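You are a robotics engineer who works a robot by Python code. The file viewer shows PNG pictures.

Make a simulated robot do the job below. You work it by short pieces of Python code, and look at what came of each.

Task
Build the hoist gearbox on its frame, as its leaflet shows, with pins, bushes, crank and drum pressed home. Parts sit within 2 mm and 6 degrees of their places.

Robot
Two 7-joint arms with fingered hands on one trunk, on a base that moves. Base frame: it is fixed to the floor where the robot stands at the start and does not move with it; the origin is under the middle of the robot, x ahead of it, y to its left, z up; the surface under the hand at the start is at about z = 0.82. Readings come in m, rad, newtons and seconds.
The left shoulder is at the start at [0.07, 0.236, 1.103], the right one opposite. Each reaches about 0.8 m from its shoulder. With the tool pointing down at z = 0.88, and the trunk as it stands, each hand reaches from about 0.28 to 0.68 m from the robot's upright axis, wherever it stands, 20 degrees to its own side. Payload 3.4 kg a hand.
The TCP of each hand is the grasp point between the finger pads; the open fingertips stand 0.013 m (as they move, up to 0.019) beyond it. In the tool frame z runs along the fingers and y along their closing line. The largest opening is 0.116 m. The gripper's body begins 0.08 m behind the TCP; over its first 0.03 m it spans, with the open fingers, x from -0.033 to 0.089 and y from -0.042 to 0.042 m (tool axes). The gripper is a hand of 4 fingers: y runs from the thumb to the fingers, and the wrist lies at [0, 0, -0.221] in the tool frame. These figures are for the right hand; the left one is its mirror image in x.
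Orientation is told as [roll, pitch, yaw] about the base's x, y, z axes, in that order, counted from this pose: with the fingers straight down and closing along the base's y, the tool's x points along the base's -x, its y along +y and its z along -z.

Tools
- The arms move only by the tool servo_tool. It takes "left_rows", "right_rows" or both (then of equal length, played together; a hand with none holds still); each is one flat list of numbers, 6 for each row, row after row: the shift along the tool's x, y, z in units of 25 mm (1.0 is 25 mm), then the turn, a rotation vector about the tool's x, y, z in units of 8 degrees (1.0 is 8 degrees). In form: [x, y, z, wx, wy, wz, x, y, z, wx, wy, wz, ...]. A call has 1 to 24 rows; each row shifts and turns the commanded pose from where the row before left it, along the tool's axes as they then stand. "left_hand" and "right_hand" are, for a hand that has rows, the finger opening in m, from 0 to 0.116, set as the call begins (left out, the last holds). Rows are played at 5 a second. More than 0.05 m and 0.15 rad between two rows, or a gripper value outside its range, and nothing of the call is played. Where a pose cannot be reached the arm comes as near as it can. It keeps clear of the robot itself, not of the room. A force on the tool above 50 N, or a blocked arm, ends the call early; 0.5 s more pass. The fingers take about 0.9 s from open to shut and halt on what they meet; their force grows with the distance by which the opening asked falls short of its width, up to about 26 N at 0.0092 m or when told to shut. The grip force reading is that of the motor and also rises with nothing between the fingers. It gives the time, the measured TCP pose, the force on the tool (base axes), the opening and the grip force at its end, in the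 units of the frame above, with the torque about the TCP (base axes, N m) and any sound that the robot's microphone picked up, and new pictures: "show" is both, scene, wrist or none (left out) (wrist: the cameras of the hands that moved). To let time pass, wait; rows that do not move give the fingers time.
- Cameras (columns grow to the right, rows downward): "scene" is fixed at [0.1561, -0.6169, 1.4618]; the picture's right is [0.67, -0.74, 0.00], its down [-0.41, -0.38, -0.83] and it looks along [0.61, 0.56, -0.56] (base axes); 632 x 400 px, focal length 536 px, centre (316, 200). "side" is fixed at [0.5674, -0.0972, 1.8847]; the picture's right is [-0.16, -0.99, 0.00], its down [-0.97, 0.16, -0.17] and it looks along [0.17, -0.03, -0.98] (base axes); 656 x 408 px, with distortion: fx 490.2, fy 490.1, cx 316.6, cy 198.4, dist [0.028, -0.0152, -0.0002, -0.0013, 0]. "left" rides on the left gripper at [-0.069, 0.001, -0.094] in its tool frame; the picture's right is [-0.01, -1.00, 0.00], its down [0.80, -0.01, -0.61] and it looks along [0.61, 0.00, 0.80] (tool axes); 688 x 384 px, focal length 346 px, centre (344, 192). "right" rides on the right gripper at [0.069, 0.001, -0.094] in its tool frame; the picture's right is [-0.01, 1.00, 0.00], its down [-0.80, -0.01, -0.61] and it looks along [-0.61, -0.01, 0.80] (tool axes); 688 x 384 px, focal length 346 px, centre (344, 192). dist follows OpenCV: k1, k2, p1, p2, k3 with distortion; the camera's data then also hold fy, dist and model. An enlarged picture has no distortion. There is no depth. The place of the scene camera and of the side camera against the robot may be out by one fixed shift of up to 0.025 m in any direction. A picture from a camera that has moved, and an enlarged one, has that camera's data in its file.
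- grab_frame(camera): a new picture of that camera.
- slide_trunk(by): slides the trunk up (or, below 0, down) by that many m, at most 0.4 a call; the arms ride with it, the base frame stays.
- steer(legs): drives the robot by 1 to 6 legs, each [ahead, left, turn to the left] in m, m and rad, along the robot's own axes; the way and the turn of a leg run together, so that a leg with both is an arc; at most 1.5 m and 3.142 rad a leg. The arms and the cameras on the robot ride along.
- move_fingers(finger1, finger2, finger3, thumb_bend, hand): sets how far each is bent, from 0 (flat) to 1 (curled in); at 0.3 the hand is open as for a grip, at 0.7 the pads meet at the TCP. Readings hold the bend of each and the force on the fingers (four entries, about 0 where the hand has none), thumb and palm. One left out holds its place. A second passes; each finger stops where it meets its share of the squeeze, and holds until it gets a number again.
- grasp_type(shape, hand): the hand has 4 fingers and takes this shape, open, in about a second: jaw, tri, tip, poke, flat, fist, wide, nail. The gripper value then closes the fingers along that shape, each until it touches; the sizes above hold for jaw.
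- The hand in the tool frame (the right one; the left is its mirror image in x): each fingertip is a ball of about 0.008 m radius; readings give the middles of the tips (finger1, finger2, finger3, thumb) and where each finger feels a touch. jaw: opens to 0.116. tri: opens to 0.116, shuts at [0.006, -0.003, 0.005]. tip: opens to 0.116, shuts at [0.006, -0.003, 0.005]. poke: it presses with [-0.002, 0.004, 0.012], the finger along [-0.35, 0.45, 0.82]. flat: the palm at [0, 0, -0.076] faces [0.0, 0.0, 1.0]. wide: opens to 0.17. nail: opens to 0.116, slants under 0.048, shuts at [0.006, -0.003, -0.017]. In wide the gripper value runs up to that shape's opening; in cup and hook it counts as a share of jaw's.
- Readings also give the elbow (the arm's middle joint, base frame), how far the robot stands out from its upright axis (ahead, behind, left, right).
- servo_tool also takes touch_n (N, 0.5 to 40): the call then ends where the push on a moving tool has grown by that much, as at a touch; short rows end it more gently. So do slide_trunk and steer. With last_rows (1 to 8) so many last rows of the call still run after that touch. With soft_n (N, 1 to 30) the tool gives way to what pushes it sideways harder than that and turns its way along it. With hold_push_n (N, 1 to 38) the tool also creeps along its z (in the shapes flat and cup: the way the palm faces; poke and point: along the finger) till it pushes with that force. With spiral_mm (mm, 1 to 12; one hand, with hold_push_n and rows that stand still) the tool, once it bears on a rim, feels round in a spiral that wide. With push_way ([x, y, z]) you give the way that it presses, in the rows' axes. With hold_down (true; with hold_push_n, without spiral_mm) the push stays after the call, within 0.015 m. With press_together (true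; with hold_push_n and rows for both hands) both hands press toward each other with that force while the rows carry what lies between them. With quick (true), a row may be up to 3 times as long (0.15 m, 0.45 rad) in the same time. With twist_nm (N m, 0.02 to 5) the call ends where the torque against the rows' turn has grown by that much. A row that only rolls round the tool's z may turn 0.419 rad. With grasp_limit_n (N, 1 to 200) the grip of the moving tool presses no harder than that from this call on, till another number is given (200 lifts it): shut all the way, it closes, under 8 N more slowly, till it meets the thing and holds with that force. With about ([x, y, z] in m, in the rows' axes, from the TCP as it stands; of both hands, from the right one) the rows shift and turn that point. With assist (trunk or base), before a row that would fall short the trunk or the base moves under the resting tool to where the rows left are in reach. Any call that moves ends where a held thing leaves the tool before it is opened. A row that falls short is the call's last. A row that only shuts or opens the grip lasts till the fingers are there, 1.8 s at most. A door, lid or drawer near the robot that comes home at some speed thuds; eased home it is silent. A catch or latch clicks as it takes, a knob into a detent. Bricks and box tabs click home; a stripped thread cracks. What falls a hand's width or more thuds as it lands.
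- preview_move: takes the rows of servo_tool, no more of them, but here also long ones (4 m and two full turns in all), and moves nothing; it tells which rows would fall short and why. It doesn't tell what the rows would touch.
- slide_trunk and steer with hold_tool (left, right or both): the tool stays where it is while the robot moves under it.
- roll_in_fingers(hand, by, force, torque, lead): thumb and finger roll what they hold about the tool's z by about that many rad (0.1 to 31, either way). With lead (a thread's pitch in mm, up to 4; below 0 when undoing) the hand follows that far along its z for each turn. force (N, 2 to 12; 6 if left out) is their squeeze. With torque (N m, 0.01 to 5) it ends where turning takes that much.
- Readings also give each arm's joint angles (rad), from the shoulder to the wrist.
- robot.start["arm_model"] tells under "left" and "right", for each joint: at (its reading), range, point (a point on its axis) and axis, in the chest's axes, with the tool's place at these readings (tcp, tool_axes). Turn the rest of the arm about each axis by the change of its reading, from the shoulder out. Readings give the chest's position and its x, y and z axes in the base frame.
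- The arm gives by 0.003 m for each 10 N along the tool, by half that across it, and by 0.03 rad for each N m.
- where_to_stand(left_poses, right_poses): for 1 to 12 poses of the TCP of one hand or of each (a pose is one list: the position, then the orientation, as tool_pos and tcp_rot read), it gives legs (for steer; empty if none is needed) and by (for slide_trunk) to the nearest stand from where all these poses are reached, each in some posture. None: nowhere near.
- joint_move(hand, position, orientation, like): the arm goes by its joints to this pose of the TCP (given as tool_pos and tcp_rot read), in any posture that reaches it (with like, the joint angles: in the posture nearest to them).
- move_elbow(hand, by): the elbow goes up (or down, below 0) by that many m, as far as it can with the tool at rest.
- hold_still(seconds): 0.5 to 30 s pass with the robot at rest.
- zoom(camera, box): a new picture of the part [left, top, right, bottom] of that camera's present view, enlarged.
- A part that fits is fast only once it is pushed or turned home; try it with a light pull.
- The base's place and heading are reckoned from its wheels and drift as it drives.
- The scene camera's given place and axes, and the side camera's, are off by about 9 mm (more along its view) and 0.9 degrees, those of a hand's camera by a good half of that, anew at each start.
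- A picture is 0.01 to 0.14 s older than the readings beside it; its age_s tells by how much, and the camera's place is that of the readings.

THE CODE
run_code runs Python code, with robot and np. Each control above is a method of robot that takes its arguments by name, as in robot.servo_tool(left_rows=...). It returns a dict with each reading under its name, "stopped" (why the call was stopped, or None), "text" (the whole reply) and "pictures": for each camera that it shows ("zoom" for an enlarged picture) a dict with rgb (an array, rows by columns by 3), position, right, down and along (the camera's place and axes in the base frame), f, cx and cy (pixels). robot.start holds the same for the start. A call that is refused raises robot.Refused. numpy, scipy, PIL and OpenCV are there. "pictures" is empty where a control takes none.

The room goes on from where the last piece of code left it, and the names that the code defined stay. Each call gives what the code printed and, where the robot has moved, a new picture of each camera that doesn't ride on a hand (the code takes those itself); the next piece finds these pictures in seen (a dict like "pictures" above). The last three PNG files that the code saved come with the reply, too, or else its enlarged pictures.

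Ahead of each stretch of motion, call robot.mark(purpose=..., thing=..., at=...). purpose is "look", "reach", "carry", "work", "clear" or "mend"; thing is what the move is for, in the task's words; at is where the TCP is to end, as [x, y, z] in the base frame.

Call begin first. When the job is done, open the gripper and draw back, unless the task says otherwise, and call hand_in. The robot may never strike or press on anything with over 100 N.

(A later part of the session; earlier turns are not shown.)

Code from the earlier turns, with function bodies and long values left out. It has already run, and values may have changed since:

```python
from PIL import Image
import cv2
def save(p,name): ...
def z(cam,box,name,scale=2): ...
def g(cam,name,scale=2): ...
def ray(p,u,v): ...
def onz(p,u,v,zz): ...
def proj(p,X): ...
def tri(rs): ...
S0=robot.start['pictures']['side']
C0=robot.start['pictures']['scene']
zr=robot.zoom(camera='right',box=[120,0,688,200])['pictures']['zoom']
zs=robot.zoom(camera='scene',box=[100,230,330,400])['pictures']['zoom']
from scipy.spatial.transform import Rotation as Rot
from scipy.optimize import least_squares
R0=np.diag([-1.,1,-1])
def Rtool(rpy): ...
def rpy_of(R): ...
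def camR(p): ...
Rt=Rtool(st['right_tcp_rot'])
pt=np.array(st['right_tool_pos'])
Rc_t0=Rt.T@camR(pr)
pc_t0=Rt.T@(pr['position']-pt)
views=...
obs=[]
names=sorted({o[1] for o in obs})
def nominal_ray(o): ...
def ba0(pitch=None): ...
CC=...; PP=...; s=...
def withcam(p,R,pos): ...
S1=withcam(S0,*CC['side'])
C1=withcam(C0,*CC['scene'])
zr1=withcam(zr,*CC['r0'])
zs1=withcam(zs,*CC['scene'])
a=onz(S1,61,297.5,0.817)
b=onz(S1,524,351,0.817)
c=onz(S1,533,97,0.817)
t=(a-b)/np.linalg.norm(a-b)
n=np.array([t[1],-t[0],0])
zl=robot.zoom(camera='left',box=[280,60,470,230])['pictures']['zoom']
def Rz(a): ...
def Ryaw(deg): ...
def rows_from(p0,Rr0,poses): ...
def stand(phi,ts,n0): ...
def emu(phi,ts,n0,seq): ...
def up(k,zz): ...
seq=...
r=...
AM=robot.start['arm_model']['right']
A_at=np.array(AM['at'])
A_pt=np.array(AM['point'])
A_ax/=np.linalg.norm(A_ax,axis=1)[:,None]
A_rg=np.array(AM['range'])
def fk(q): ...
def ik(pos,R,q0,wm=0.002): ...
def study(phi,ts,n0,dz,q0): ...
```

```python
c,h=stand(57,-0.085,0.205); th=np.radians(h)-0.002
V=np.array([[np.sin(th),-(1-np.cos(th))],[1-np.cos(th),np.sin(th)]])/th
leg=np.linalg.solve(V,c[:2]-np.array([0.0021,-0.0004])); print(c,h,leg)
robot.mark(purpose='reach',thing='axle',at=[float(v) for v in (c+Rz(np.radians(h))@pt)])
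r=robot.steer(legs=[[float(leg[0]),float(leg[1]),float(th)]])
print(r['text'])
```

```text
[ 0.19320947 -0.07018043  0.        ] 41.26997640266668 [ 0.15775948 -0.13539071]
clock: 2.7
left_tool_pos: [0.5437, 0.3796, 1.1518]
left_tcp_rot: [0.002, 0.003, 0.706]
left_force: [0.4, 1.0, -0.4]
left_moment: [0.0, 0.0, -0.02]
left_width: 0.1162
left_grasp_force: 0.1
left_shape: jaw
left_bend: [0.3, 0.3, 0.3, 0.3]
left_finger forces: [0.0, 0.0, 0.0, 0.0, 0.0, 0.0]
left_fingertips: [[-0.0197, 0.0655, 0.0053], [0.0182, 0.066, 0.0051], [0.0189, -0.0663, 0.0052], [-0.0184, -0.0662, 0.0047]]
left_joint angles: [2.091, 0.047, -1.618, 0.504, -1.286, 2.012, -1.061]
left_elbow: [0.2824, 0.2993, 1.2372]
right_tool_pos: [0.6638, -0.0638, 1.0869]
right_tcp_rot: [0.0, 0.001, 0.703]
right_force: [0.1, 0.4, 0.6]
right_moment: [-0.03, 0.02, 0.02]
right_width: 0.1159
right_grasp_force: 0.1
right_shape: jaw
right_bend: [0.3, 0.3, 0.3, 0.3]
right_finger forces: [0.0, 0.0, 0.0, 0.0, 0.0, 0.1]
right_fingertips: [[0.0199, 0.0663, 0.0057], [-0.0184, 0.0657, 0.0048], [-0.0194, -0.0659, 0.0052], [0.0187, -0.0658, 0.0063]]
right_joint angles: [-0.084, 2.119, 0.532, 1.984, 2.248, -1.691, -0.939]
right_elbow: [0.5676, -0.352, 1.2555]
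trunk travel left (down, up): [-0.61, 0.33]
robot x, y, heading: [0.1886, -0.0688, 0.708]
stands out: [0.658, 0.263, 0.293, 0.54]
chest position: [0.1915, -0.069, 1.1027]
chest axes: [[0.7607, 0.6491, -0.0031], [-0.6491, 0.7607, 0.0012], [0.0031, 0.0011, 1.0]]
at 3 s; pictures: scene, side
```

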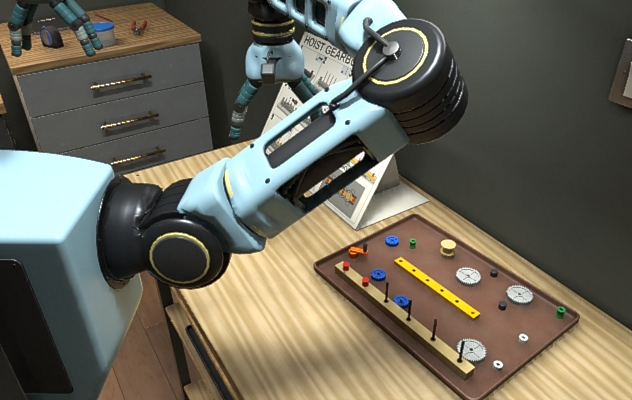

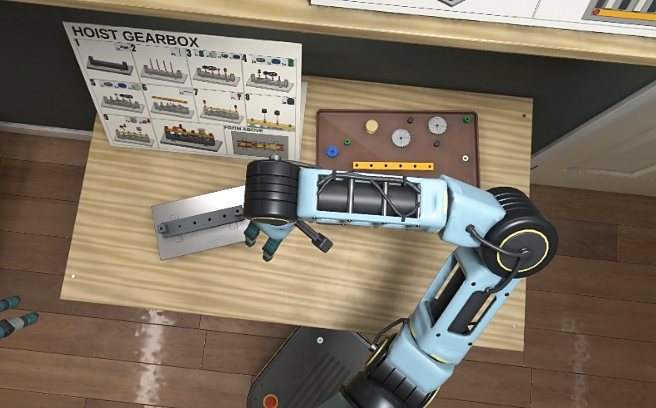

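```python
last=r
p1=g('right','a.png'); r1state=r
robot.mark(purpose='reach',thing='axle',at=[0.687,-0.271,0.868])
r=robot.grasp_type(shape='tip',hand='right'); last=r
print('\n'.join(l for l in r['text'].split('\n') if not l.startswith('left')))
p2=g('right','b.png')
```

```text
clock: 3.6
right_tool_pos: [0.6633, -0.0634, 1.086]
right_tcp_rot: [0.001, 0.002, 0.705]
right_force: [0.9, 0.5, -1.1]
right_moment: [0.02, -0.02, -0.01]
right_width: 0.1159
right_grasp_force: 0.1
right_shape: tip
right_bend: [0.3, 0.3, 0.3, 0.3]
right_finger forces: [0.1, 0.0, 0.0, 0.1, 0.0, 0.0]
right_fingertips: [[0.0199, 0.0663, 0.0057], [-0.0184, 0.0657, 0.0048], [-0.0194, -0.0659, 0.0052], [0.0187, -0.0658, 0.0063]]
right_joint angles: [-0.082, 2.119, 0.532, 1.986, 2.248, -1.691, -0.937]
right_elbow: [0.5676, -0.352, 1.2555]
trunk travel left (down, up): [-0.61, 0.33]
robot x, y, heading: [0.1886, -0.0688, 0.708]
stands out: [0.658, 0.263, 0.293, 0.54]
chest position: [0.191, -0.0692, 1.1027]
chest axes: [[0.7608, 0.649, -0.0025], [-0.649, 0.7608, 0.001], [0.0026, 0.0009, 1.0]]
at 4 s; pictures: scene, side, a.png, b.png
```

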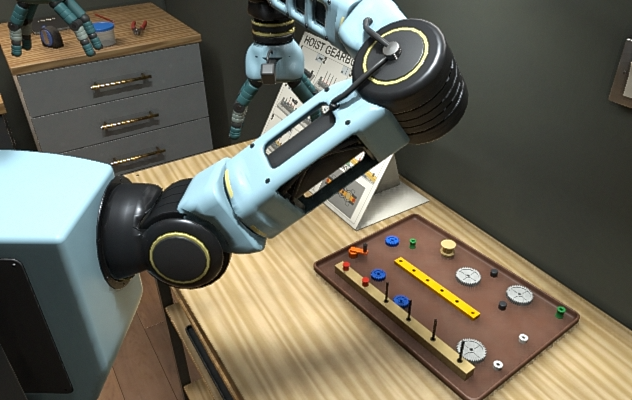

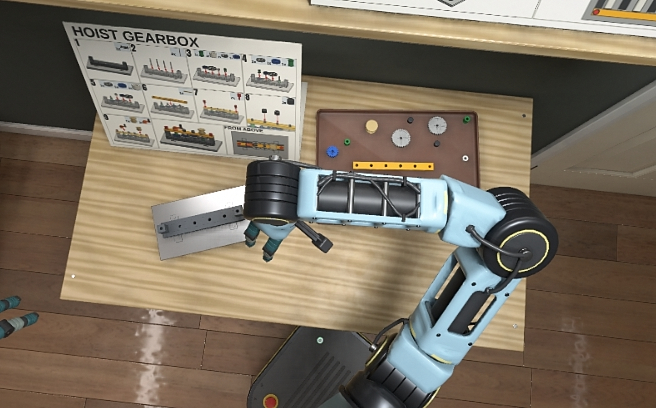

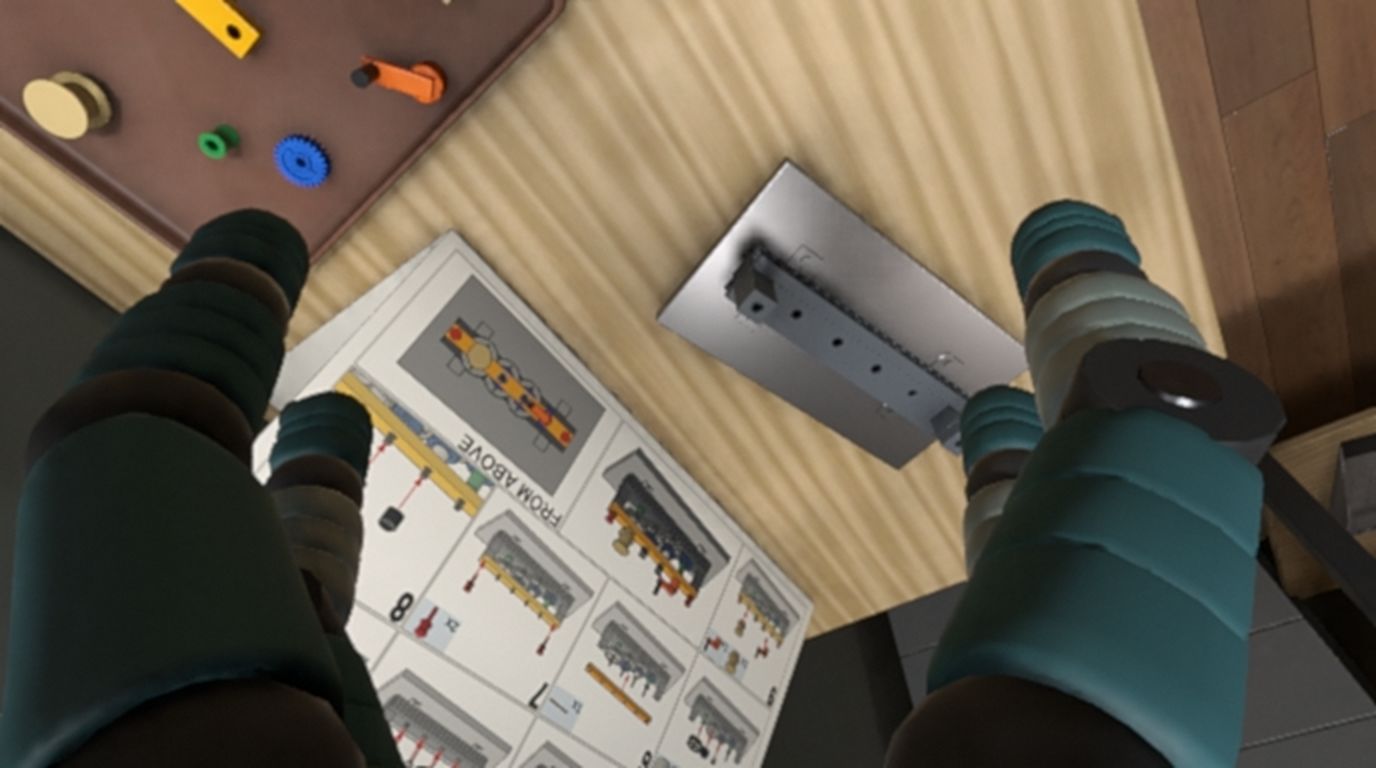

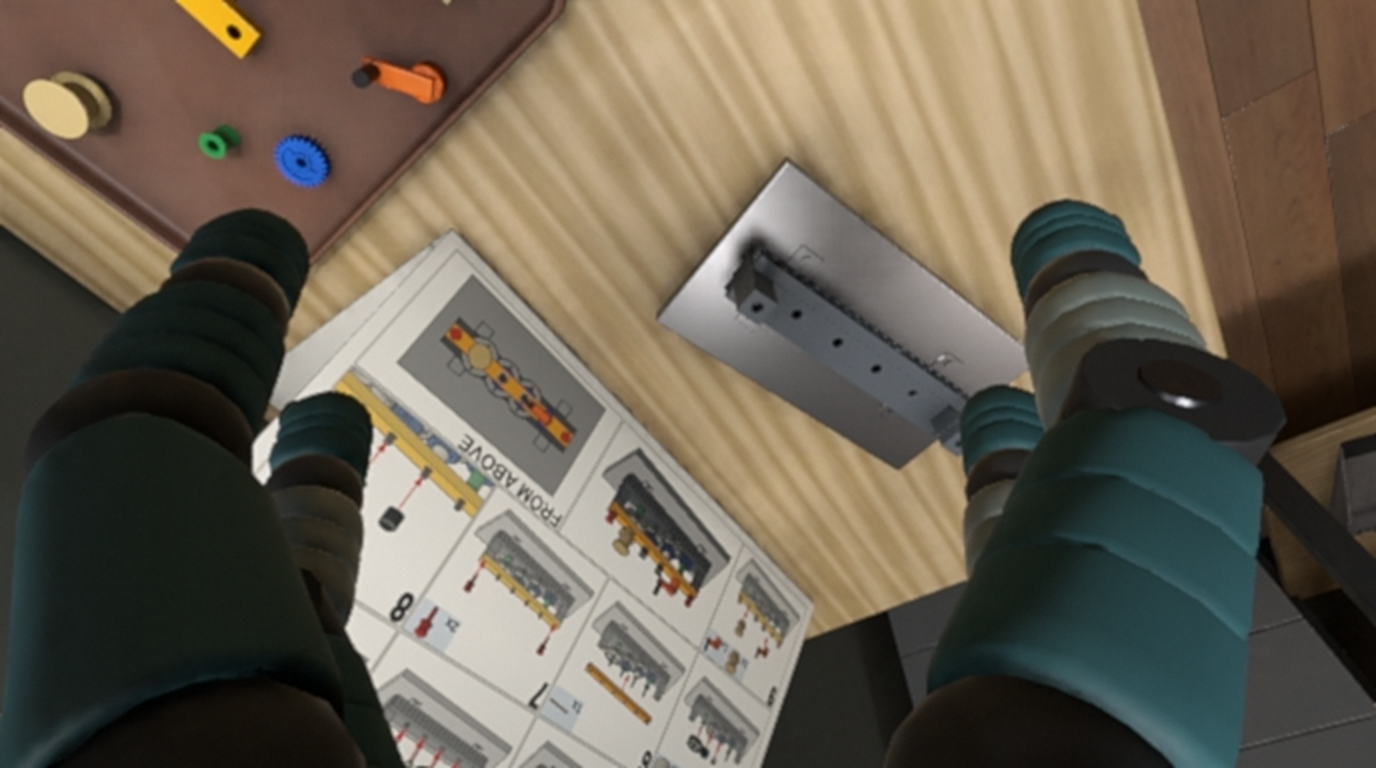

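```python
from scipy.ndimage import map_coordinates,gaussian_filter
HE=dict(R=Rc_t0@Rot.from_rotvec(s.x[18:21]).as_matrix(),p=pc_t0+Rc_t0@s.x[15:18])   # camera in tool
def tool(r=None):
    r=r or last; return np.array(r['right_tool_pos']),Rtool(r['right_tcp_rot'])
def camnow(r=None):
    p,R=tool(r); return R@HE['R'],p+R@HE['p']
FR=345.9
def ncoord(cam,X):
    q=(np.atleast_2d(X)-cam[1])@cam[0]; return q[:,:2]/q[:,2:3]
def nray(cam,ab):
    d=cam[0]@np.array([ab[0],ab[1],1]); return cam[1],d/np.linalg.norm(d)
def nonz(cam,ab,zz):
    o,d=nray(cam,ab); return o+d*(zz-o[2])/d[2]
CI={'right':(345.9,344,192,688,384),'left':(345.9,344,192,688,384),'side':(490.2,316.6,198.4,656,408),'scene':(536,316,200,632,400)}
def zoom_at(ab,mag=6,camera='right'):
    f,cx,cy,W,H=CI[camera]; u=cx+f*ab[0]; v=cy+f*ab[1]; w=W/mag/2; h=H/mag/2
    u=np.clip(u,w,W-w); v=np.clip(v,h,H-h)
    p=robot.zoom(camera=camera,box=[float(u-w),float(v-h),float(u+w),float(v+h)])['pictures']['zoom']; return p
def topx(p,ab): return np.atleast_2d(ab)*p['f']+np.array([p['cx'],p['cy']])-0.5
def ton(p,uv): return (np.array(uv,float)+0.5-np.array([p['cx'],p['cy']]))/p['f']
def circ(X,rad,N=72,arc=(0,360)):
    a=np.radians(np.linspace(arc[0],arc[1],N,endpoint=False)); return np.array(X)+rad*np.stack([np.cos(a),np.sin(a),0*a],1)
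def fitcirc(p,cam,X,rad,search=0.004,arc=(0,360),pol=0,fitr=False):
    """fit circle (horizontal, at X's z) to colour edges. returns X fitted, radius, score"""
    im=np.sqrt(p['rgb'].astype(float))*16; ims=[gaussian_filter(im[...,c],1.0) for c in range(3)]
    def samp(P3):
        uv=topx(p,ncoord(cam,P3)); return np.stack([map_coordinates(i,[uv[:,1],uv[:,0]],order=1,mode='nearest') for i in ims],1)
    mmpx=np.linalg.norm(X-cam[1])/p['f']; dl=1.5*mmpx
    def score(dxy,rd):
        dxy=np.atleast_2d(dxy); D=np.concatenate([dxy,np.zeros((len(dxy),1))],1)[:,None,:]
        o=samp((circ(X,rd+dl,arc=arc)[None]+D).reshape(-1,3)); i=samp((circ(X,rd-dl,arc=arc)[None]+D).reshape(-1,3))
        d=o-i; e=np.linalg.norm(d,axis=1)
        if pol: e=e*(np.sign(d.sum(1))==pol)
        return np.sqrt(e.reshape(len(dxy),-1)).mean(1)
    best=np.zeros(2); rd=rad; stp=max(1.2*mmpx,search/30)
    for k,(rng,sp) in enumerate(((search,stp),(stp*1.5,stp/4),(stp/3,stp/12))):
        gx=np.arange(-rng,rng+1e-9,sp); G=np.stack(np.meshgrid(gx,gx),-1).reshape(-1,2)+best
        sc=score(G,rd); best=G[sc.argmax()]
        if fitr:
            rs_=rd+np.linspace(-1,1,21)*(0.0004 if k==0 else 0.0001); rd=rs_[np.argmax([score(best,q)[0] for q in rs_])]
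    return X+np.array([best[0],best[1],0]),rd,sc.max()
def draw(p,cam,items,scale=1):
    im=cv2.resize(p['rgb'],None,fx=scale,fy=scale,interpolation=cv2.INTER_CUBIC).copy()
    for X,rad,col in items:
        uv=(topx(p,ncoord(cam,circ(X,rad,36) if rad else X))+0.5)*scale-0.5
        for u,v in uv:
            if abs(u)<5000 and abs(v)<5000: cv2.circle(im,(int(round(u*16)),int(round(v*16))),16 if rad else 28,col,-1,cv2.LINE_AA,4)
    return im
RAD=dict(H=0.0034,P=0.0034,b=0.0034,drum=0.013,pin=0.006,green=0.0062,white=0.0062,knob=0.004,blue=0.0035,big=0.0035,co=0.004,bush=0.006)
def kind(k): return k.rstrip('0123456789AB')
def measure(keys,cam,search=0.004,name='a.png',camera='right',fitr=False,mag=6,pts=None):
    out={};tiles=[]; pts=pts or PP
    for k in keys:
        X=pts[k]; p=zoom_at(ncoord(cam,X)[0],mag,camera); rad=RAD[kind(k)]
        Xf,rd,sc=fitcirc(p,cam,X,rad,search,pol=(1 if kind(k) in('H','b') and k not in('H1','b6') else 0),fitr=fitr)
        ab=ncoord(cam,Xf)[0]; out[k]=ab
        print(k,((Xf-X)*1000).round(2)[:2],'r %.2f sc %.1f'%(rd*1000,sc),end=' | ')
        im=draw(p,cam,[(Xf,rd,(255,0,255))]); u,v=topx(p,ab)[0]; hw=max(40,int(1.6*rad*p['f']/np.linalg.norm(X-cam[1])))
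        tile=cv2.resize(cv2.getRectSubPix(im,(2*hw,2*hw),(float(u),float(v))),(180,180),interpolation=cv2.INTER_CUBIC); cv2.putText(tile,k,(3,14),0,0.5,(255,255,0),1); tiles.append(tile)
    print()
    if name:
        while len(tiles)%6 and len(tiles)>6: tiles.append(np.zeros((180,180,3),np.uint8))
        Image.fromarray(np.vstack([np.hstack(tiles[i:i+6]) for i in range(0,len(tiles),6)])).save(name)
    return out
cam=camnow()
m1=measure(['H1','H2','H3','H4','P2','b1','drum','green1','blue3','knob'],cam,search=0.009,fitr=True)
```

```text
H1 [ 3.28 -3.98] r 3.29 sc 5.8 | H2 [ 2.82 -4.2 ] r 3.26 sc 10.3 | H3 [ 2.28 -4.1 ] r 3.27 sc 10.4 | H4 [ 1.75 -3.88] r 3.28 sc 10.2 | P2 [ 1.48 -4.08] r 2.88 sc 7.3 | b1 [-2.52 -4.12] r 3.30 sc 13.5 | drum [-3.38 -5.43] r 13.00 sc 10.5 | green1 [-2.55 -5.1 ] r 6.14 sc 8.1 | blue3 [-3.13 -4.05] r 3.61 sc 6.8 | knob [-1.6 -3.7] r 3.90 sc 7.3 |
at 4 s; pictures: a.png
```

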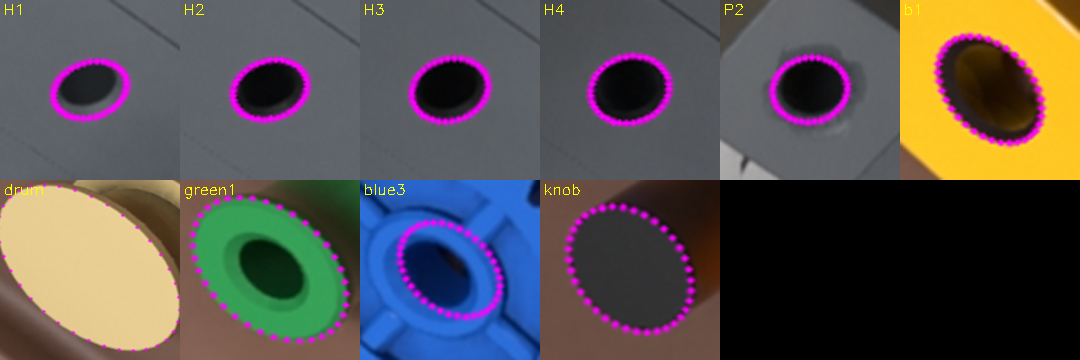

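```python
# ---------- bundle adjustment over all views; world = the present odometry frame
HV={}   # hand views: id -> (p,R,stance)
HV['r0']=(pt,Rt,0)
def addview(vid,m,pose=None,sig=0.00025,skip=()):
    HV[vid]=(*(pose or tool()),1)
    for k,ab in m.items():
        if k not in skip: obs.append((vid,k,ab[0],ab[1],sig))
GROUPS=(['b1','b2','b3','b4','b5','b6'],['blue1','blue2','blue3','big1','big2','big3'],['white1','white2'],['green1','green2'],['bushA','bushB'],['pin1','pin2'],['ax1','ax2','ax3','ax4'],['co1','co2','co3','co4'],['H1','H2','H3','H4'],['P1','P2'])
TIPOBS=[]  # (tool point, a, b, sigma)
def ba(verbose=True):
    global PP,HE,CC,VN
    nm=sorted({o[1] for o in obs}); vs=list(HV); nb=24+6*len(vs); idx={k:i for i,k in enumerate(nm)}
    x0=np.concatenate([np.zeros(nb)]+[PP[k] for k in nm])
    allv=['side','scene']+vs; vi=np.array([allv.index(o[0]) for o in obs]); pi=np.array([idx[o[1]] for o in obs]); AB=np.array([o[2:4] for o in obs]); SG=np.array([o[4] for o in obs])
    def cams(x):
        G=Rz(x[23]); c0=np.array([0.19,-0.07,0]); T=lambda p:G@(p-c0)+c0+np.array([x[21],x[22],0]); out=[]
        for vid,o in (('side',3),('scene',9)):
            V=views[vid]; out.append((G@V['R']@Rot.from_rotvec(x[o+3:o+6]).as_matrix(),T(V['p']+V['R']@x[o:o+3]+x[:3])))
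        he=dict(R=Rc_t0@Rot.from_rotvec(x[18:21]).as_matrix(),p=pc_t0+Rc_t0@x[15:18])
        dR=Rot.from_rotvec(x[24:nb].reshape(-1,6)[:,3:]).as_matrix()
        for j,v in enumerate(vs):
            p,R,stn=HV[v]; p=p+x[24+6*j:27+6*j]; R=dR[j]@R
            if stn==0: p=T(p); R=G@R
            out.append((R@he['R'],p+R@he['p']))
        return out,he
    def res(x):
        C,he=cams(x); X=x[nb:].reshape(-1,3); G=lambda k:X[idx[k]]
        RR=np.array([c_[0] for c_ in C])[vi]; pp=np.array([c_[1] for c_ in C])[vi]
        q=np.einsum('ni,nij->nj',X[pi]-pp,RR); r=[((q[:,:2]/q[:,2:]-AB)/SG[:,None]).ravel(),x[:3]/0.012]
        for o,k in ((3,1),(9,1),(15,.55)): r+=[x[o:o+3]/(np.array([.004,.004,.007])*k),x[o+3:o+6]/(0.009*k)]
        r+=[x[21:24]/np.array([.008,.008,.02]),(x[24:nb].reshape(-1,6)/np.array([.0004]*3+[.0012]*3)).ravel()]
        for grp in GROUPS:
            zs_=np.array([G(k)[2] for k in grp]); r.append((zs_-zs_.mean())/0.0001)
        d=(G('H4')-G('H1'))/3
        r+=[(G('P1')-G('H1')+d)[:2]/0.00005,(G('P2')-G('H4')-d)[:2]/0.00005,(G('H2')-G('H1')-d)[:2]/0.00005,(G('H3')-G('H1')-2*d)[:2]/0.00005]
        r.append([(np.linalg.norm(d)-0.032)/0.00001,(np.linalg.norm(G('b6')-G('b1'))/5-0.032)/0.00001])
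        for Xt,a_,b_,sg in TIPOBS: r.append((ncoord((he['R'],he['p']),Xt)[0]-[a_,b_])/sg)
        return np.concatenate(r)
    s=least_squares(res,x0,x_scale=1e-3,loss='soft_l1',f_scale=2.0)
    C,HE=cams(s.x); CC=dict(zip(allv,C)); PP.update({k:s.x[nb:].reshape(-1,3)[idx[k]].copy() for k in nm})
    if verbose:
        e=s.fun[:2*len(obs)].reshape(-1,2); print('cost %.1f rms %.2f'%(s.cost,np.sqrt((e**2).mean())),'bad',[(o[0],o[1],e_.round(1).tolist()) for o,e_ in zip(obs,e) if np.abs(e_).max()>3])
        print('HE',(HE['p']*1000).round(2),(s.x[18:21]*1000).round(1),'odo',(s.x[21:24]*1000).round(1))
        for j,v in enumerate(vs): print(' ',v,(s.x[24+6*j:30+6*j]*1000).round(1))
    return s
RAD.update(H=0.00328,b=0.0033,knob=0.0039,green=0.00614)
addview('r1',m1,pose=((tool(r1state)[0]+tool()[0])/2,Rtool((np.array(r1state['right_tcp_rot'])+last['right_tcp_rot'])/2)),skip=('P2','blue3'))
s=ba()
# ---------- motion helpers
def yaw_of(R): return np.degrees(rpy_of(R)[2])
CMD=dict(p=tool()[0].copy(),y=yaw_of(tool()[1]),R=tool()[1].copy())
def brief(r):
    keep=('clock','right_tool_pos','right_tcp_rot','right_force','right_moment','right_width','right_grasp_force','right_finger forces','right_fingertips','right_joint')
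    drop=('left_','trunk','robot x','stands','chest','right_shape','right_bend','right_elbow')
    print(' ; '.join(l.replace('right_','') for l in r['text'].split('\n') if not l.startswith(drop)))
def plan(wps,yaw=None,vmax=0.04,acc=0.012,rnd=0.03,y_from=0.0,y_to=1.0):
    pts=[CMD['p']]+[np.array(w,float) for w in wps]; dense=[pts[0]]
    for i in range(1,len(pts)-1):
        a_,b_,c_=pts[i-1],pts[i],pts[i+1]; rr=min(rnd,0.6*np.linalg.norm(b_-a_) if i==1 else 0.5*np.linalg.norm(b_-a_),0.5*np.linalg.norm(c_-b_))
        u=b_+(a_-b_)/np.linalg.norm(a_-b_)*rr; w=b_+(c_-b_)/np.linalg.norm(c_-b_)*rr
        dense+=[(1-k)**2*u+2*k*(1-k)*b_+k*k*w for k in np.linspace(0,1,12)]
    dense=np.array(dense+[pts[-1]]); sl=np.concatenate([[0],np.cumsum(np.linalg.norm(np.diff(dense,axis=0),axis=1)+1e-12)]); L=sl[-1]
    y0=CMD['y']; y1=y0 if yaw is None else yaw
    for N in range(1,49):
        w=np.array([min(vmax,acc*(i+1),acc*(N-i)) for i in range(N)])
        if w.sum()<L: continue
        f=np.cumsum(w)/w.sum(); fy=np.clip((f-y_from)/(y_to-y_from),0,1)
        if np.abs(np.diff(np.concatenate([[0],fy]))*(y1-y0)).max()<=8.3: break
    return [(np.array([np.interp(k*L,sl,dense[:,j]) for j in range(3)]),y0+(y1-y0)*k2) for k,k2 in zip(f,fy)]
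def play(poses,hand=None,quiet=False,preview=False,**kw):
    global last
    rows=rows_from(CMD['p'],CMD['R'],[(q,Ryaw(y)) for q,y in poses])
    if preview:
        print(len(poses),'rows:',robot.preview_move(right_rows=rows[:144])['text'].split('\n')[0]); return
    if hand is not None: kw['right_hand']=float(hand)
    for i in range(0,len(rows),144):
        last=robot.servo_tool(right_rows=rows[i:i+144],**kw)
        if last['stopped']: break
    CMD.update(p=np.array(poses[-1][0]),y=poses[-1][1],R=Ryaw(poses[-1][1]))
    if not quiet: brief(last)
    print('meas-cmd',((tool()[0]-CMD['p'])*1000).round(1),(Rot.from_matrix(tool()[1]@CMD['R'].T).as_rotvec()*1000).round(0))
    return last
PINCH=np.array([0.006,-0.003,0.005])
def tcp_for(X,yaw,off=None): return np.array(X)-Ryaw(yaw)@(PINCH if off is None else off)
def mark(purpose,thing,at): robot.mark(purpose=purpose,thing=thing,at=[round(float(v),4) for v in at])
tgt=tcp_for(PP['ax1']+[0,0,0.025],80)
ps=plan([tgt+[0,0.01,0.05],tgt],80); play(ps,preview=True)
print(PP['ax1'],PP['H1'],PP['H4'])
```

```text
cost 33.2 rms 0.47 bad []
HE [ 69.27   1.72 -95.29] [ 7.1 -2.4  5.1] odo [  0.5   4.4 -15.2]
  r0 [ 0.   0.  -0.1 -0.5  0.7 -0.4]
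  r1 [-0.  -0.   0.1  0.6  0.1  0.1]
10 rows: every row is in reach
[ 0.68391163 -0.27329425  0.87698258] [0.72327716 0.16668142 0.84450512] [0.72809736 0.07081389 0.84452565]
at 4 s; pictures: scene, side
```

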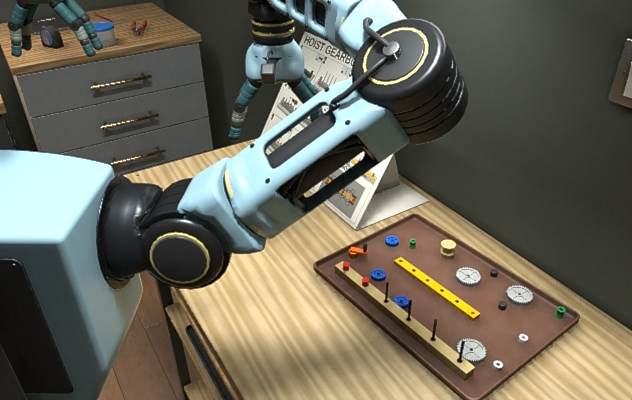

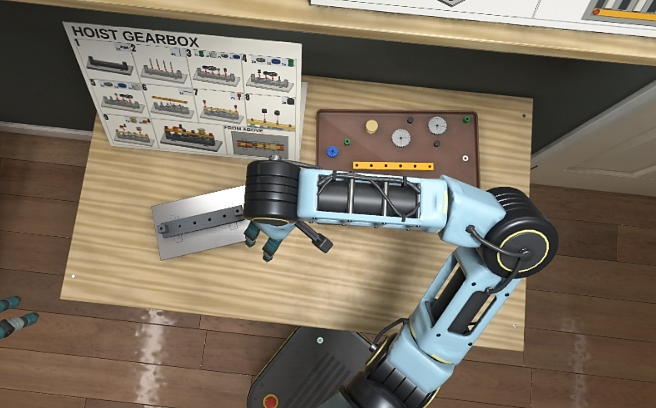

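```python
mark('reach','axle 1',tcp_for(PP['ax1']-[0,0,0.008],80))
play(ps,hand=0.022)
p=g('right','b.png')
```

```text
clock: 7.2 ; tool_pos: [0.6797, -0.2675, 0.9089] ; tcp_rot: [0.001, 0.0, 1.393] ; force: [-0.8, 0.5, -0.9] ; moment: [-0.02, 0.0, -0.01] ; width: 0.0209 ; grasp_force: 0.1 ; finger forces: [0.1, 0.1, 0.0, 0.1, 0.0, 0.1] ; fingertips: [[0.0192, 0.0186, 0.0055], [-0.0185, 0.0183, 0.0053], [-0.019, -0.0195, 0.0048], [0.0194, -0.0185, 0.0041]] ; joint angles: [1.025, 2.257, -1.141, 2.288, 1.822, -1.344, -2.182] ; right joints allow a turn about the tool's z of: [5.411, -0.698]
meas-cmd [-2.3 -0.6  1.9] [ 0.  1. -3.]
at 7 s; pictures: scene, side, b.png
```

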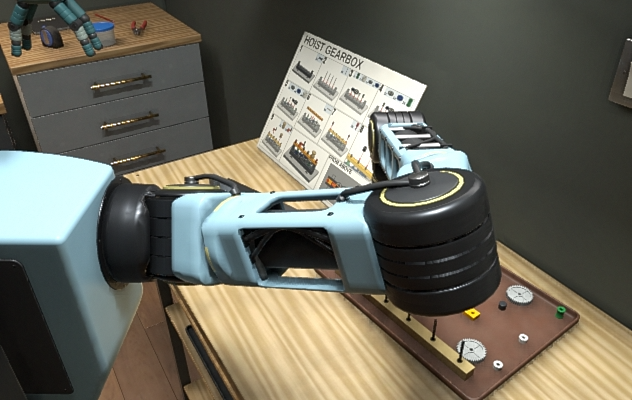

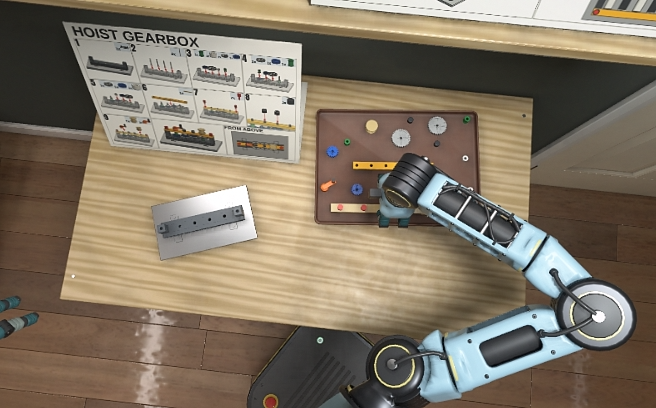

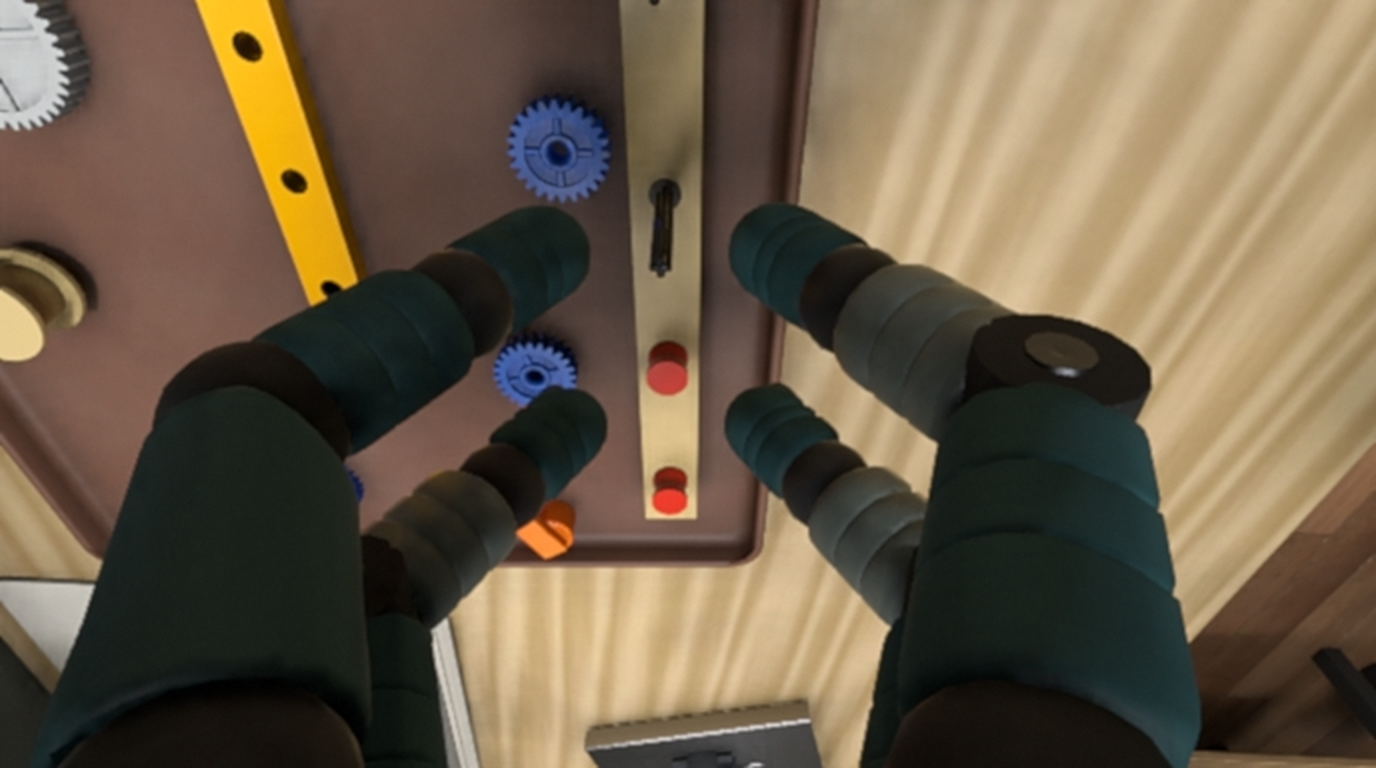

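```python
cam=camnow()
m2=measure(['b2','b3','pin1','pin2','co1','blue1','blue2'],cam,search=0.004,fitr=True)
def sphere_outline(X,rad,N=48):
    # X in tool frame -> normalized coords of outline
    c_=HE['R'].T@(np.array(X)-HE['p']); d=np.linalg.norm(c_); u=c_/d; a_=np.cross(u,[0,1,0]); a_/=np.linalg.norm(a_); b_=np.cross(u,a_)
    k=np.linspace(0,2*np.pi,N,endpoint=False); sn=rad/d; q=u*np.sqrt(1-sn*sn)+sn*(np.cos(k)[:,None]*a_+np.sin(k)[:,None]*b_)
    return q[:,:2]/q[:,2:]
def tipview(name='b.png',mag=2.4,items=(),cam=None,ab=(-0.02,-0.09),tips=True,scale=2):
    p=zoom_at(ab,mag); im=draw(p,cam or camnow(),items,scale)
    if tips:
        for X in last['right_fingertips']:
            for u,v in (topx(p,sphere_outline(X,0.008))+.5)*scale-.5: cv2.circle(im,(int(u),int(v)),1,(255,255,0),-1)
    Image.fromarray(im).save(name); return p
pz=tipview(items=[(PP['ax1'],0.0024,(255,0,255)),(PP['co1'],0.004,(255,0,255))])
```

```text
b2 [0.18 1.84] r 3.25 sc 8.3 | b3 [0.1  1.88] r 3.35 sc 12.8 | pin1 [0.   1.96] r 5.95 sc 8.6 | pin2 [-0.02  1.99] r 5.95 sc 8.0 | co1 [0.03 2.04] r 4.02 sc 6.9 | blue1 [0.32 2.38] r 3.35 sc 8.7 | blue2 [0.19 2.21] r 3.41 sc 8.1 |
at 7 s; pictures: a.png, b.png
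```

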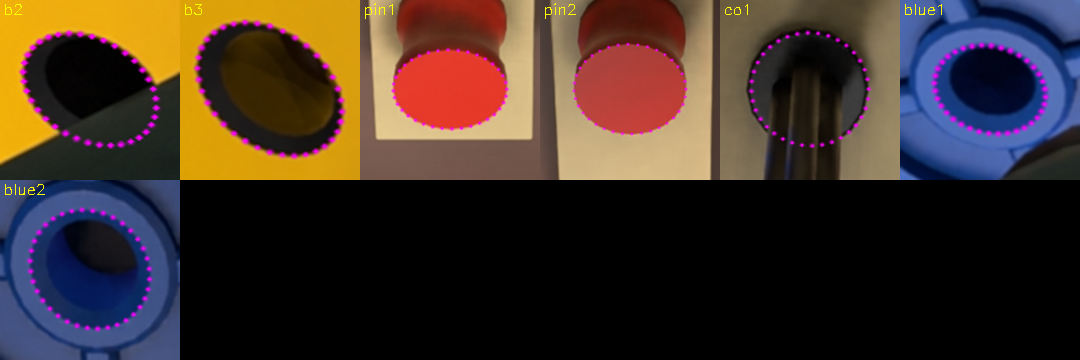

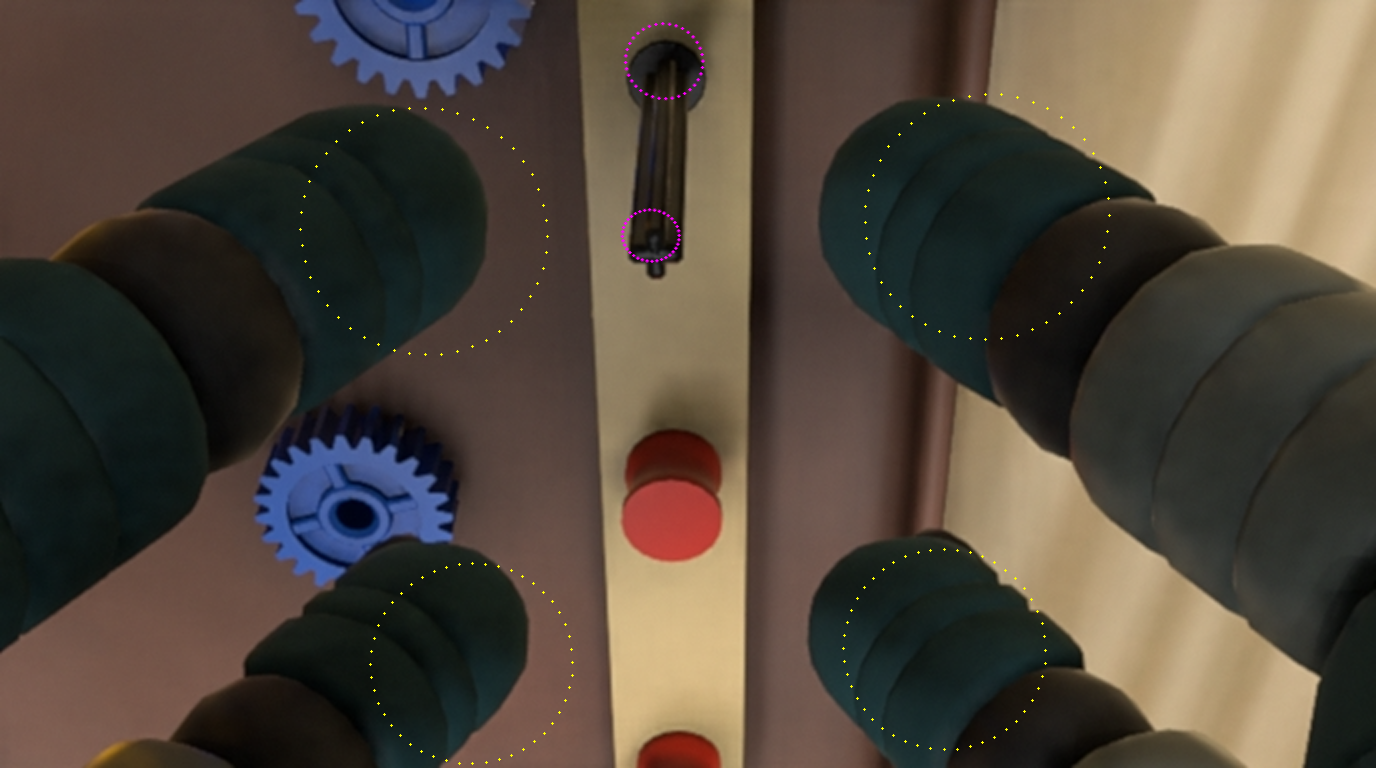

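```python
def fit_sphere(p,X,arc,rad=0.008,search=0.005):
    im=np.sqrt(p['rgb'].astype(float))*16; ims=[gaussian_filter(im[...,c],0.8) for c in range(3)]
    c_=HE['R'].T@(np.array(X)-HE['p']); d=np.linalg.norm(c_); k=np.radians(np.linspace(arc[0],arc[1],40))
    def outl(cc,rd):
        d=np.linalg.norm(cc); u=cc/d; a_=np.cross([0,1,0],u); a_/=np.linalg.norm(a_); b_=np.cross(u,a_); sn=rd/d
        q=u*np.sqrt(1-sn*sn)+sn*(np.cos(k)[:,None]*a_+np.sin(k)[:,None]*b_); return q[:,:2]/q[:,2:]
    def samp(ab):
        uv=topx(p,ab); return np.stack([map_coordinates(i,[uv[:,1],uv[:,0]],order=1,mode='nearest') for i in ims],1)
    dl=1.2*d/p['f']
    def sc(dx,dy,rd):
        cc=c_+[dx,dy,0]; return np.sqrt(np.linalg.norm(samp(outl(cc,rd+dl))-samp(outl(cc,rd-dl)),axis=1)).mean()
    best=(0,0)
    for rng,sp in ((search,0.0003),(0.0003,0.00005)):
        gx=np.arange(-rng,rng+1e-9,sp); cand=[(best[0]+a_,best[1]+b_) for a_ in gx for b_ in gx]; sv=[sc(*q,rad) for q in cand]; best=cand[int(np.argmax(sv))]
    cc=c_+[best[0],best[1],0]; return cc[:2]/cc[2],outl(cc,rad),max(sv),best
res_t=[]
im=cv2.resize(pz['rgb'],None,fx=2,fy=2); im2=cv2.resize(p2['rgb'],None,fx=2,fy=2)
for rad in (0.0075,0.0078,0.008):
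  out=[]
  for X,arc in (((.019,.0187,.005),(130,280)),((-.019,.0187,.005),(130,255)),((-.019,-.0187,.005),(-75,50)),((.019,-.0187,.005),(-100,50))):
    ab,ol,sv,b_=fit_sphere(pz,X,arc,rad); out.append((X,ab,ol)); print(rad,X,np.round(np.array(b_)*1000,2),round(sv,2))
  if rad==0.0078: keep=out
keep2=[]
for X,arc in (((.019,.066,.005),(160,300)),((-.019,.066,.005),(160,290)),((-.019,-.066,.005),(-110,20)),((.019,-.066,.005),(-120,20))):
    ab,ol,sv,b_=fit_sphere(p2,X,arc,0.0078); keep2.append((X,ab,ol)); print(X,np.round(np.array(b_)*1000,2),round(sv,2))
for K,I,pp_ in ((keep,im,pz),(keep2,im2,p2)):
  for X,ab,ol in K:
    for u,v in (topx(pp_,ol)+.5)*2-.5: cv2.circle(I,(int(u),int(v)),1,(255,255,0),-1)
Image.fromarray(np.vstack([im[50:768,250:1150],np.hstack([im2[180:500,150:450],im2[180:500,900:1200],np.zeros((320,300,3),np.uint8)])])).save('a.png')
```

```text
0.0075 (0.019, 0.0187, 0.005) [-3.8  -0.65] 6.76
0.0075 (-0.019, 0.0187, 0.005) [-3.9  -1.95] 8.59
0.0075 (-0.019, -0.0187, 0.005) [-3.9  -2.05] 8.55
0.0075 (0.019, -0.0187, 0.005) [-3.4  -0.75] 6.09
0.0078 (0.019, 0.0187, 0.005) [-3.45 -0.55] 6.71
0.0078 (-0.019, 0.0187, 0.005) [-3.55 -1.85] 8.59
0.0078 (-0.019, -0.0187, 0.005) [-4.2  -1.95] 8.56
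0.0078 (0.019, -0.0187, 0.005) [-3.75 -0.6 ] 5.99
0.008 (0.019, 0.0187, 0.005) [-3.25 -0.45] 6.35
0.008 (-0.019, 0.0187, 0.005) [-3.35 -1.8 ] 8.44
0.008 (-0.019, -0.0187, 0.005) [-4.45 -1.85] 8.45
0.008 (0.019, -0.0187, 0.005) [-4.  -0.5] 5.64
(0.019, 0.066, 0.005) [-5.3  -0.15] 11.8
(-0.019, 0.066, 0.005) [-5.1 -1.3] 9.13
(-0.019, -0.066, 0.005) [-3.1  -1.55] 13.47
(0.019, -0.066, 0.005) [-2.5  -0.55] 10.41
at 7 s; pictures: a.png
```

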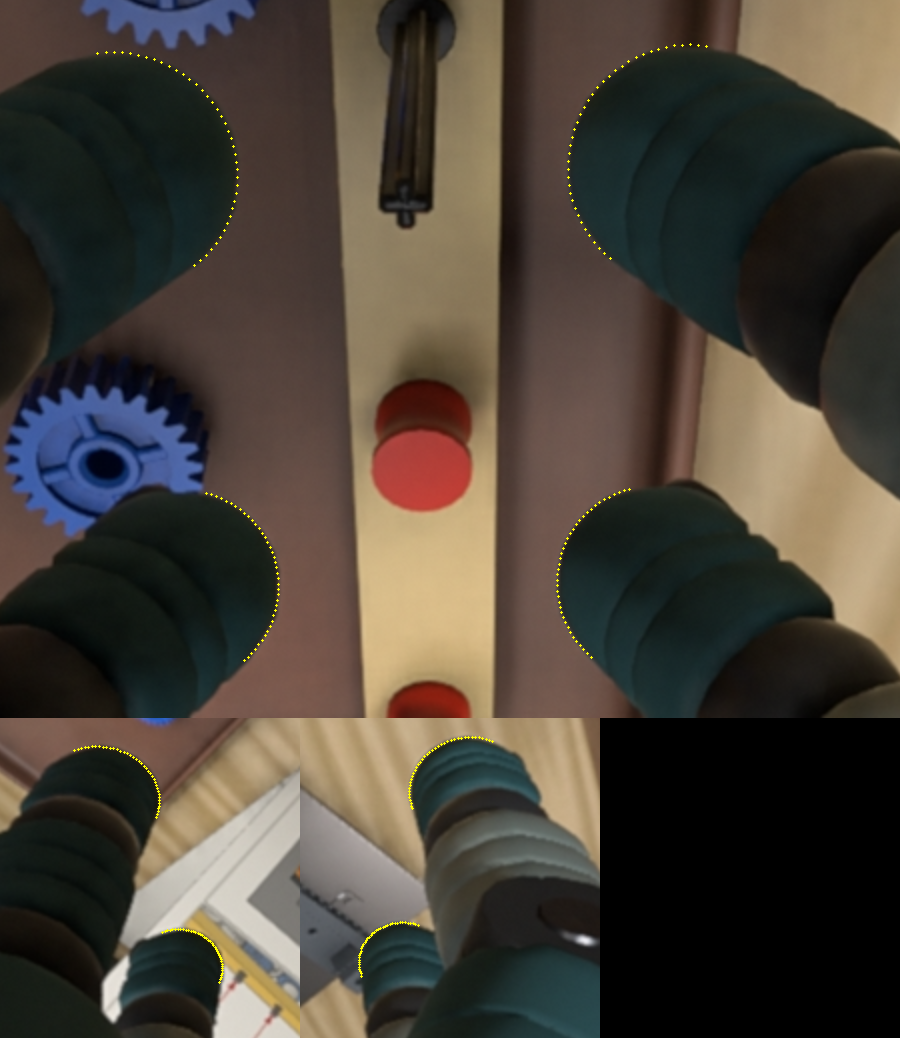

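```python
TIPOBS.clear()
for X,arc in (((.019,.0189,.005),(130,280)),((-.019,.0189,.005),(130,255)),((-.019,-.0189,.005),(-75,50)),((.019,-.0189,.005),(-100,50))):
    ab,ol,sv,b_=fit_sphere(pz,X,arc,0.0077); TIPOBS.append((np.array(X),ab[0],ab[1],0.0015))
for X,ab,ol in keep2: TIPOBS.append((np.array(X),ab[0],ab[1],0.003))
m2['ax1']=ton(pz,(655.5/2-0.25,250/2-0.25))
addview('r2',m2,skip=('b2','blue1','blue2','ax1'),sig=0.0004)
obs.append(('r2','ax1',*m2['ax1'],0.001))
s=ba(); print(s.fun[-16:].round(1))
for k in ('ax1','co1','H1','H4','pin1','blue2','b3'): print(k,(PP[k]*1000).round(2))
cam=CC['r2']
def toolfromcam(cam):
    R=cam[0]@HE['R'].T; return cam[1]-R@HE['p'],R
tp,tR=toolfromcam(cam); print('axle top in tool',(tR.T@(PP['ax1']-tp)*1000).round(2),(tR.T@(PP['co1']-tp)*1000).round(2))
```

```text
cost 53.8 rms 0.49 bad []
HE [ 69.6    5.45 -97.96] [ 7.8 -1.5  5. ] odo [ -2.5   2.9 -15.6]
  r0 [ 0.   0.  -0.2 -0.9  0.3 -0.4]
  r1 [-0.4 -0.2  0.2  0.2  0.7 -0.4]
  r2 [ 0.4  0.2 -0.1 -0.2  0.2 -0.2]
[-2.3 -1.  -1.3  2.7  2.2  2.9  0.7 -0.8  0.4 -1.8  0.4 -0.1  1.1  0.4
  0.3 -0.8]
ax1 [ 680.38 -271.04  879.43]
co1 [ 680.33 -270.79  840.27]
H1 [719.7  169.09 847.12]
H4 [724.53  73.22 847.14]
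pin1 [ 699.81 -172.74  850.18]
blue2 [ 705.64 -283.46  831.04]
b3 [ 775.07 -289.47  831.6 ]
axle top in tool [ 3.63 -0.98 29.41] [ 3.39 -0.93 68.57]
at 7 s; pictures: none, as the robot has not moved
```

```python
PINCH=np.array([0.019,0,0.005])
def pnp(m,pts=None,r=None,sig=0.0004,verbose=True):
    pts=pts or PP; p0,Rr=tool(r); ks=list(m); X=np.array([pts[k] for k in ks]); AB=np.array([m[k] for k in ks])
    def T(x): R=Rot.from_rotvec(x[3:]).as_matrix()@Rr; return p0+x[:3],R
    def f(x):
        p,R=T(x); return np.concatenate([((ncoord((R@HE['R'],p+R@HE['p']),X)-AB)/sig).ravel(),x/np.array([.0005]*3+[.0012]*3)])
    s=least_squares(f,np.zeros(6),x_scale=1e-3,loss='soft_l1',f_scale=2.0); p,R=T(s.x)
    if verbose: print('pnp corr',(s.x*1000).round(2),'res',s.fun[:-6].round(1))
    return p,R
def camof(T): return T[1]@HE['R'],T[0]+T[1]@HE['p']
want=PP['ax1']-[0,0,0.008]
d=want-(tp+tR@PINCH); print(d)
play(plan([CMD['p']+d*[1,1,0.55],CMD['p']+d],vmax=0.012,acc=0.005,rnd=0.01))
cam=camnow()
m3=measure(['b3','pin1','pin2','co1'],cam,search=0.002,name=None)
T=pnp(m3); print('axle top in tool',(T[1].T@(PP['ax1']-T[0])*1000).round(2))
pz=tipview('a.png',items=[(PP['ax1'],0.0024,(255,0,255)),(PP['co1'],0.004,(255,0,255))],cam=camof(T),ab=(-0.03,-0.2),mag=2.6)
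```

```text
[ 0.00365777  0.01495248 -0.03241053]
clock: 8.7 ; tool_pos: [0.6846, -0.2539, 0.8771] ; tcp_rot: [0.003, 0.0, 1.393] ; force: [-0.4, -0.6, -0.1] ; moment: [-0.01, -0.01, 0.0] ; width: 0.0209 ; grasp_force: 0.1 ; finger forces: [0.0, 0.0, 0.0, 0.1, 0.0, 0.1] ; fingertips: [[0.0192, 0.0186, 0.0055], [-0.0185, 0.0183, 0.0053], [-0.019, -0.0195, 0.0048], [0.0194, -0.0185, 0.0041]] ; joint angles: [0.974, 2.178, -1.192, 2.292, 1.74, -1.26, -2.108] ; right joints allow a turn about the tool's z of: [5.411, -0.873]
meas-cmd [-1.1 -2.   2.5] [ 1.  3. -3.]
b3 [ 0.82 -1.6 ] r 3.30 sc 12.4 | pin1 [ 0.8  -1.69] r 6.00 sc 8.1 | pin2 [ 0.85 -1.64] r 6.00 sc 6.9 | co1 [ 0.95 -1.6 ] r 4.00 sc 6.9 | 
pnp corr [-0.9   1.57  0.09  0.22 -0.09 -0.32] res [ 0.   0.5 -0.6 -0.  -0.4 -0.   1.  -0.3]
axle top in tool [19.   -0.04 -2.25]
at 9 s; pictures: scene, side, a.png
```

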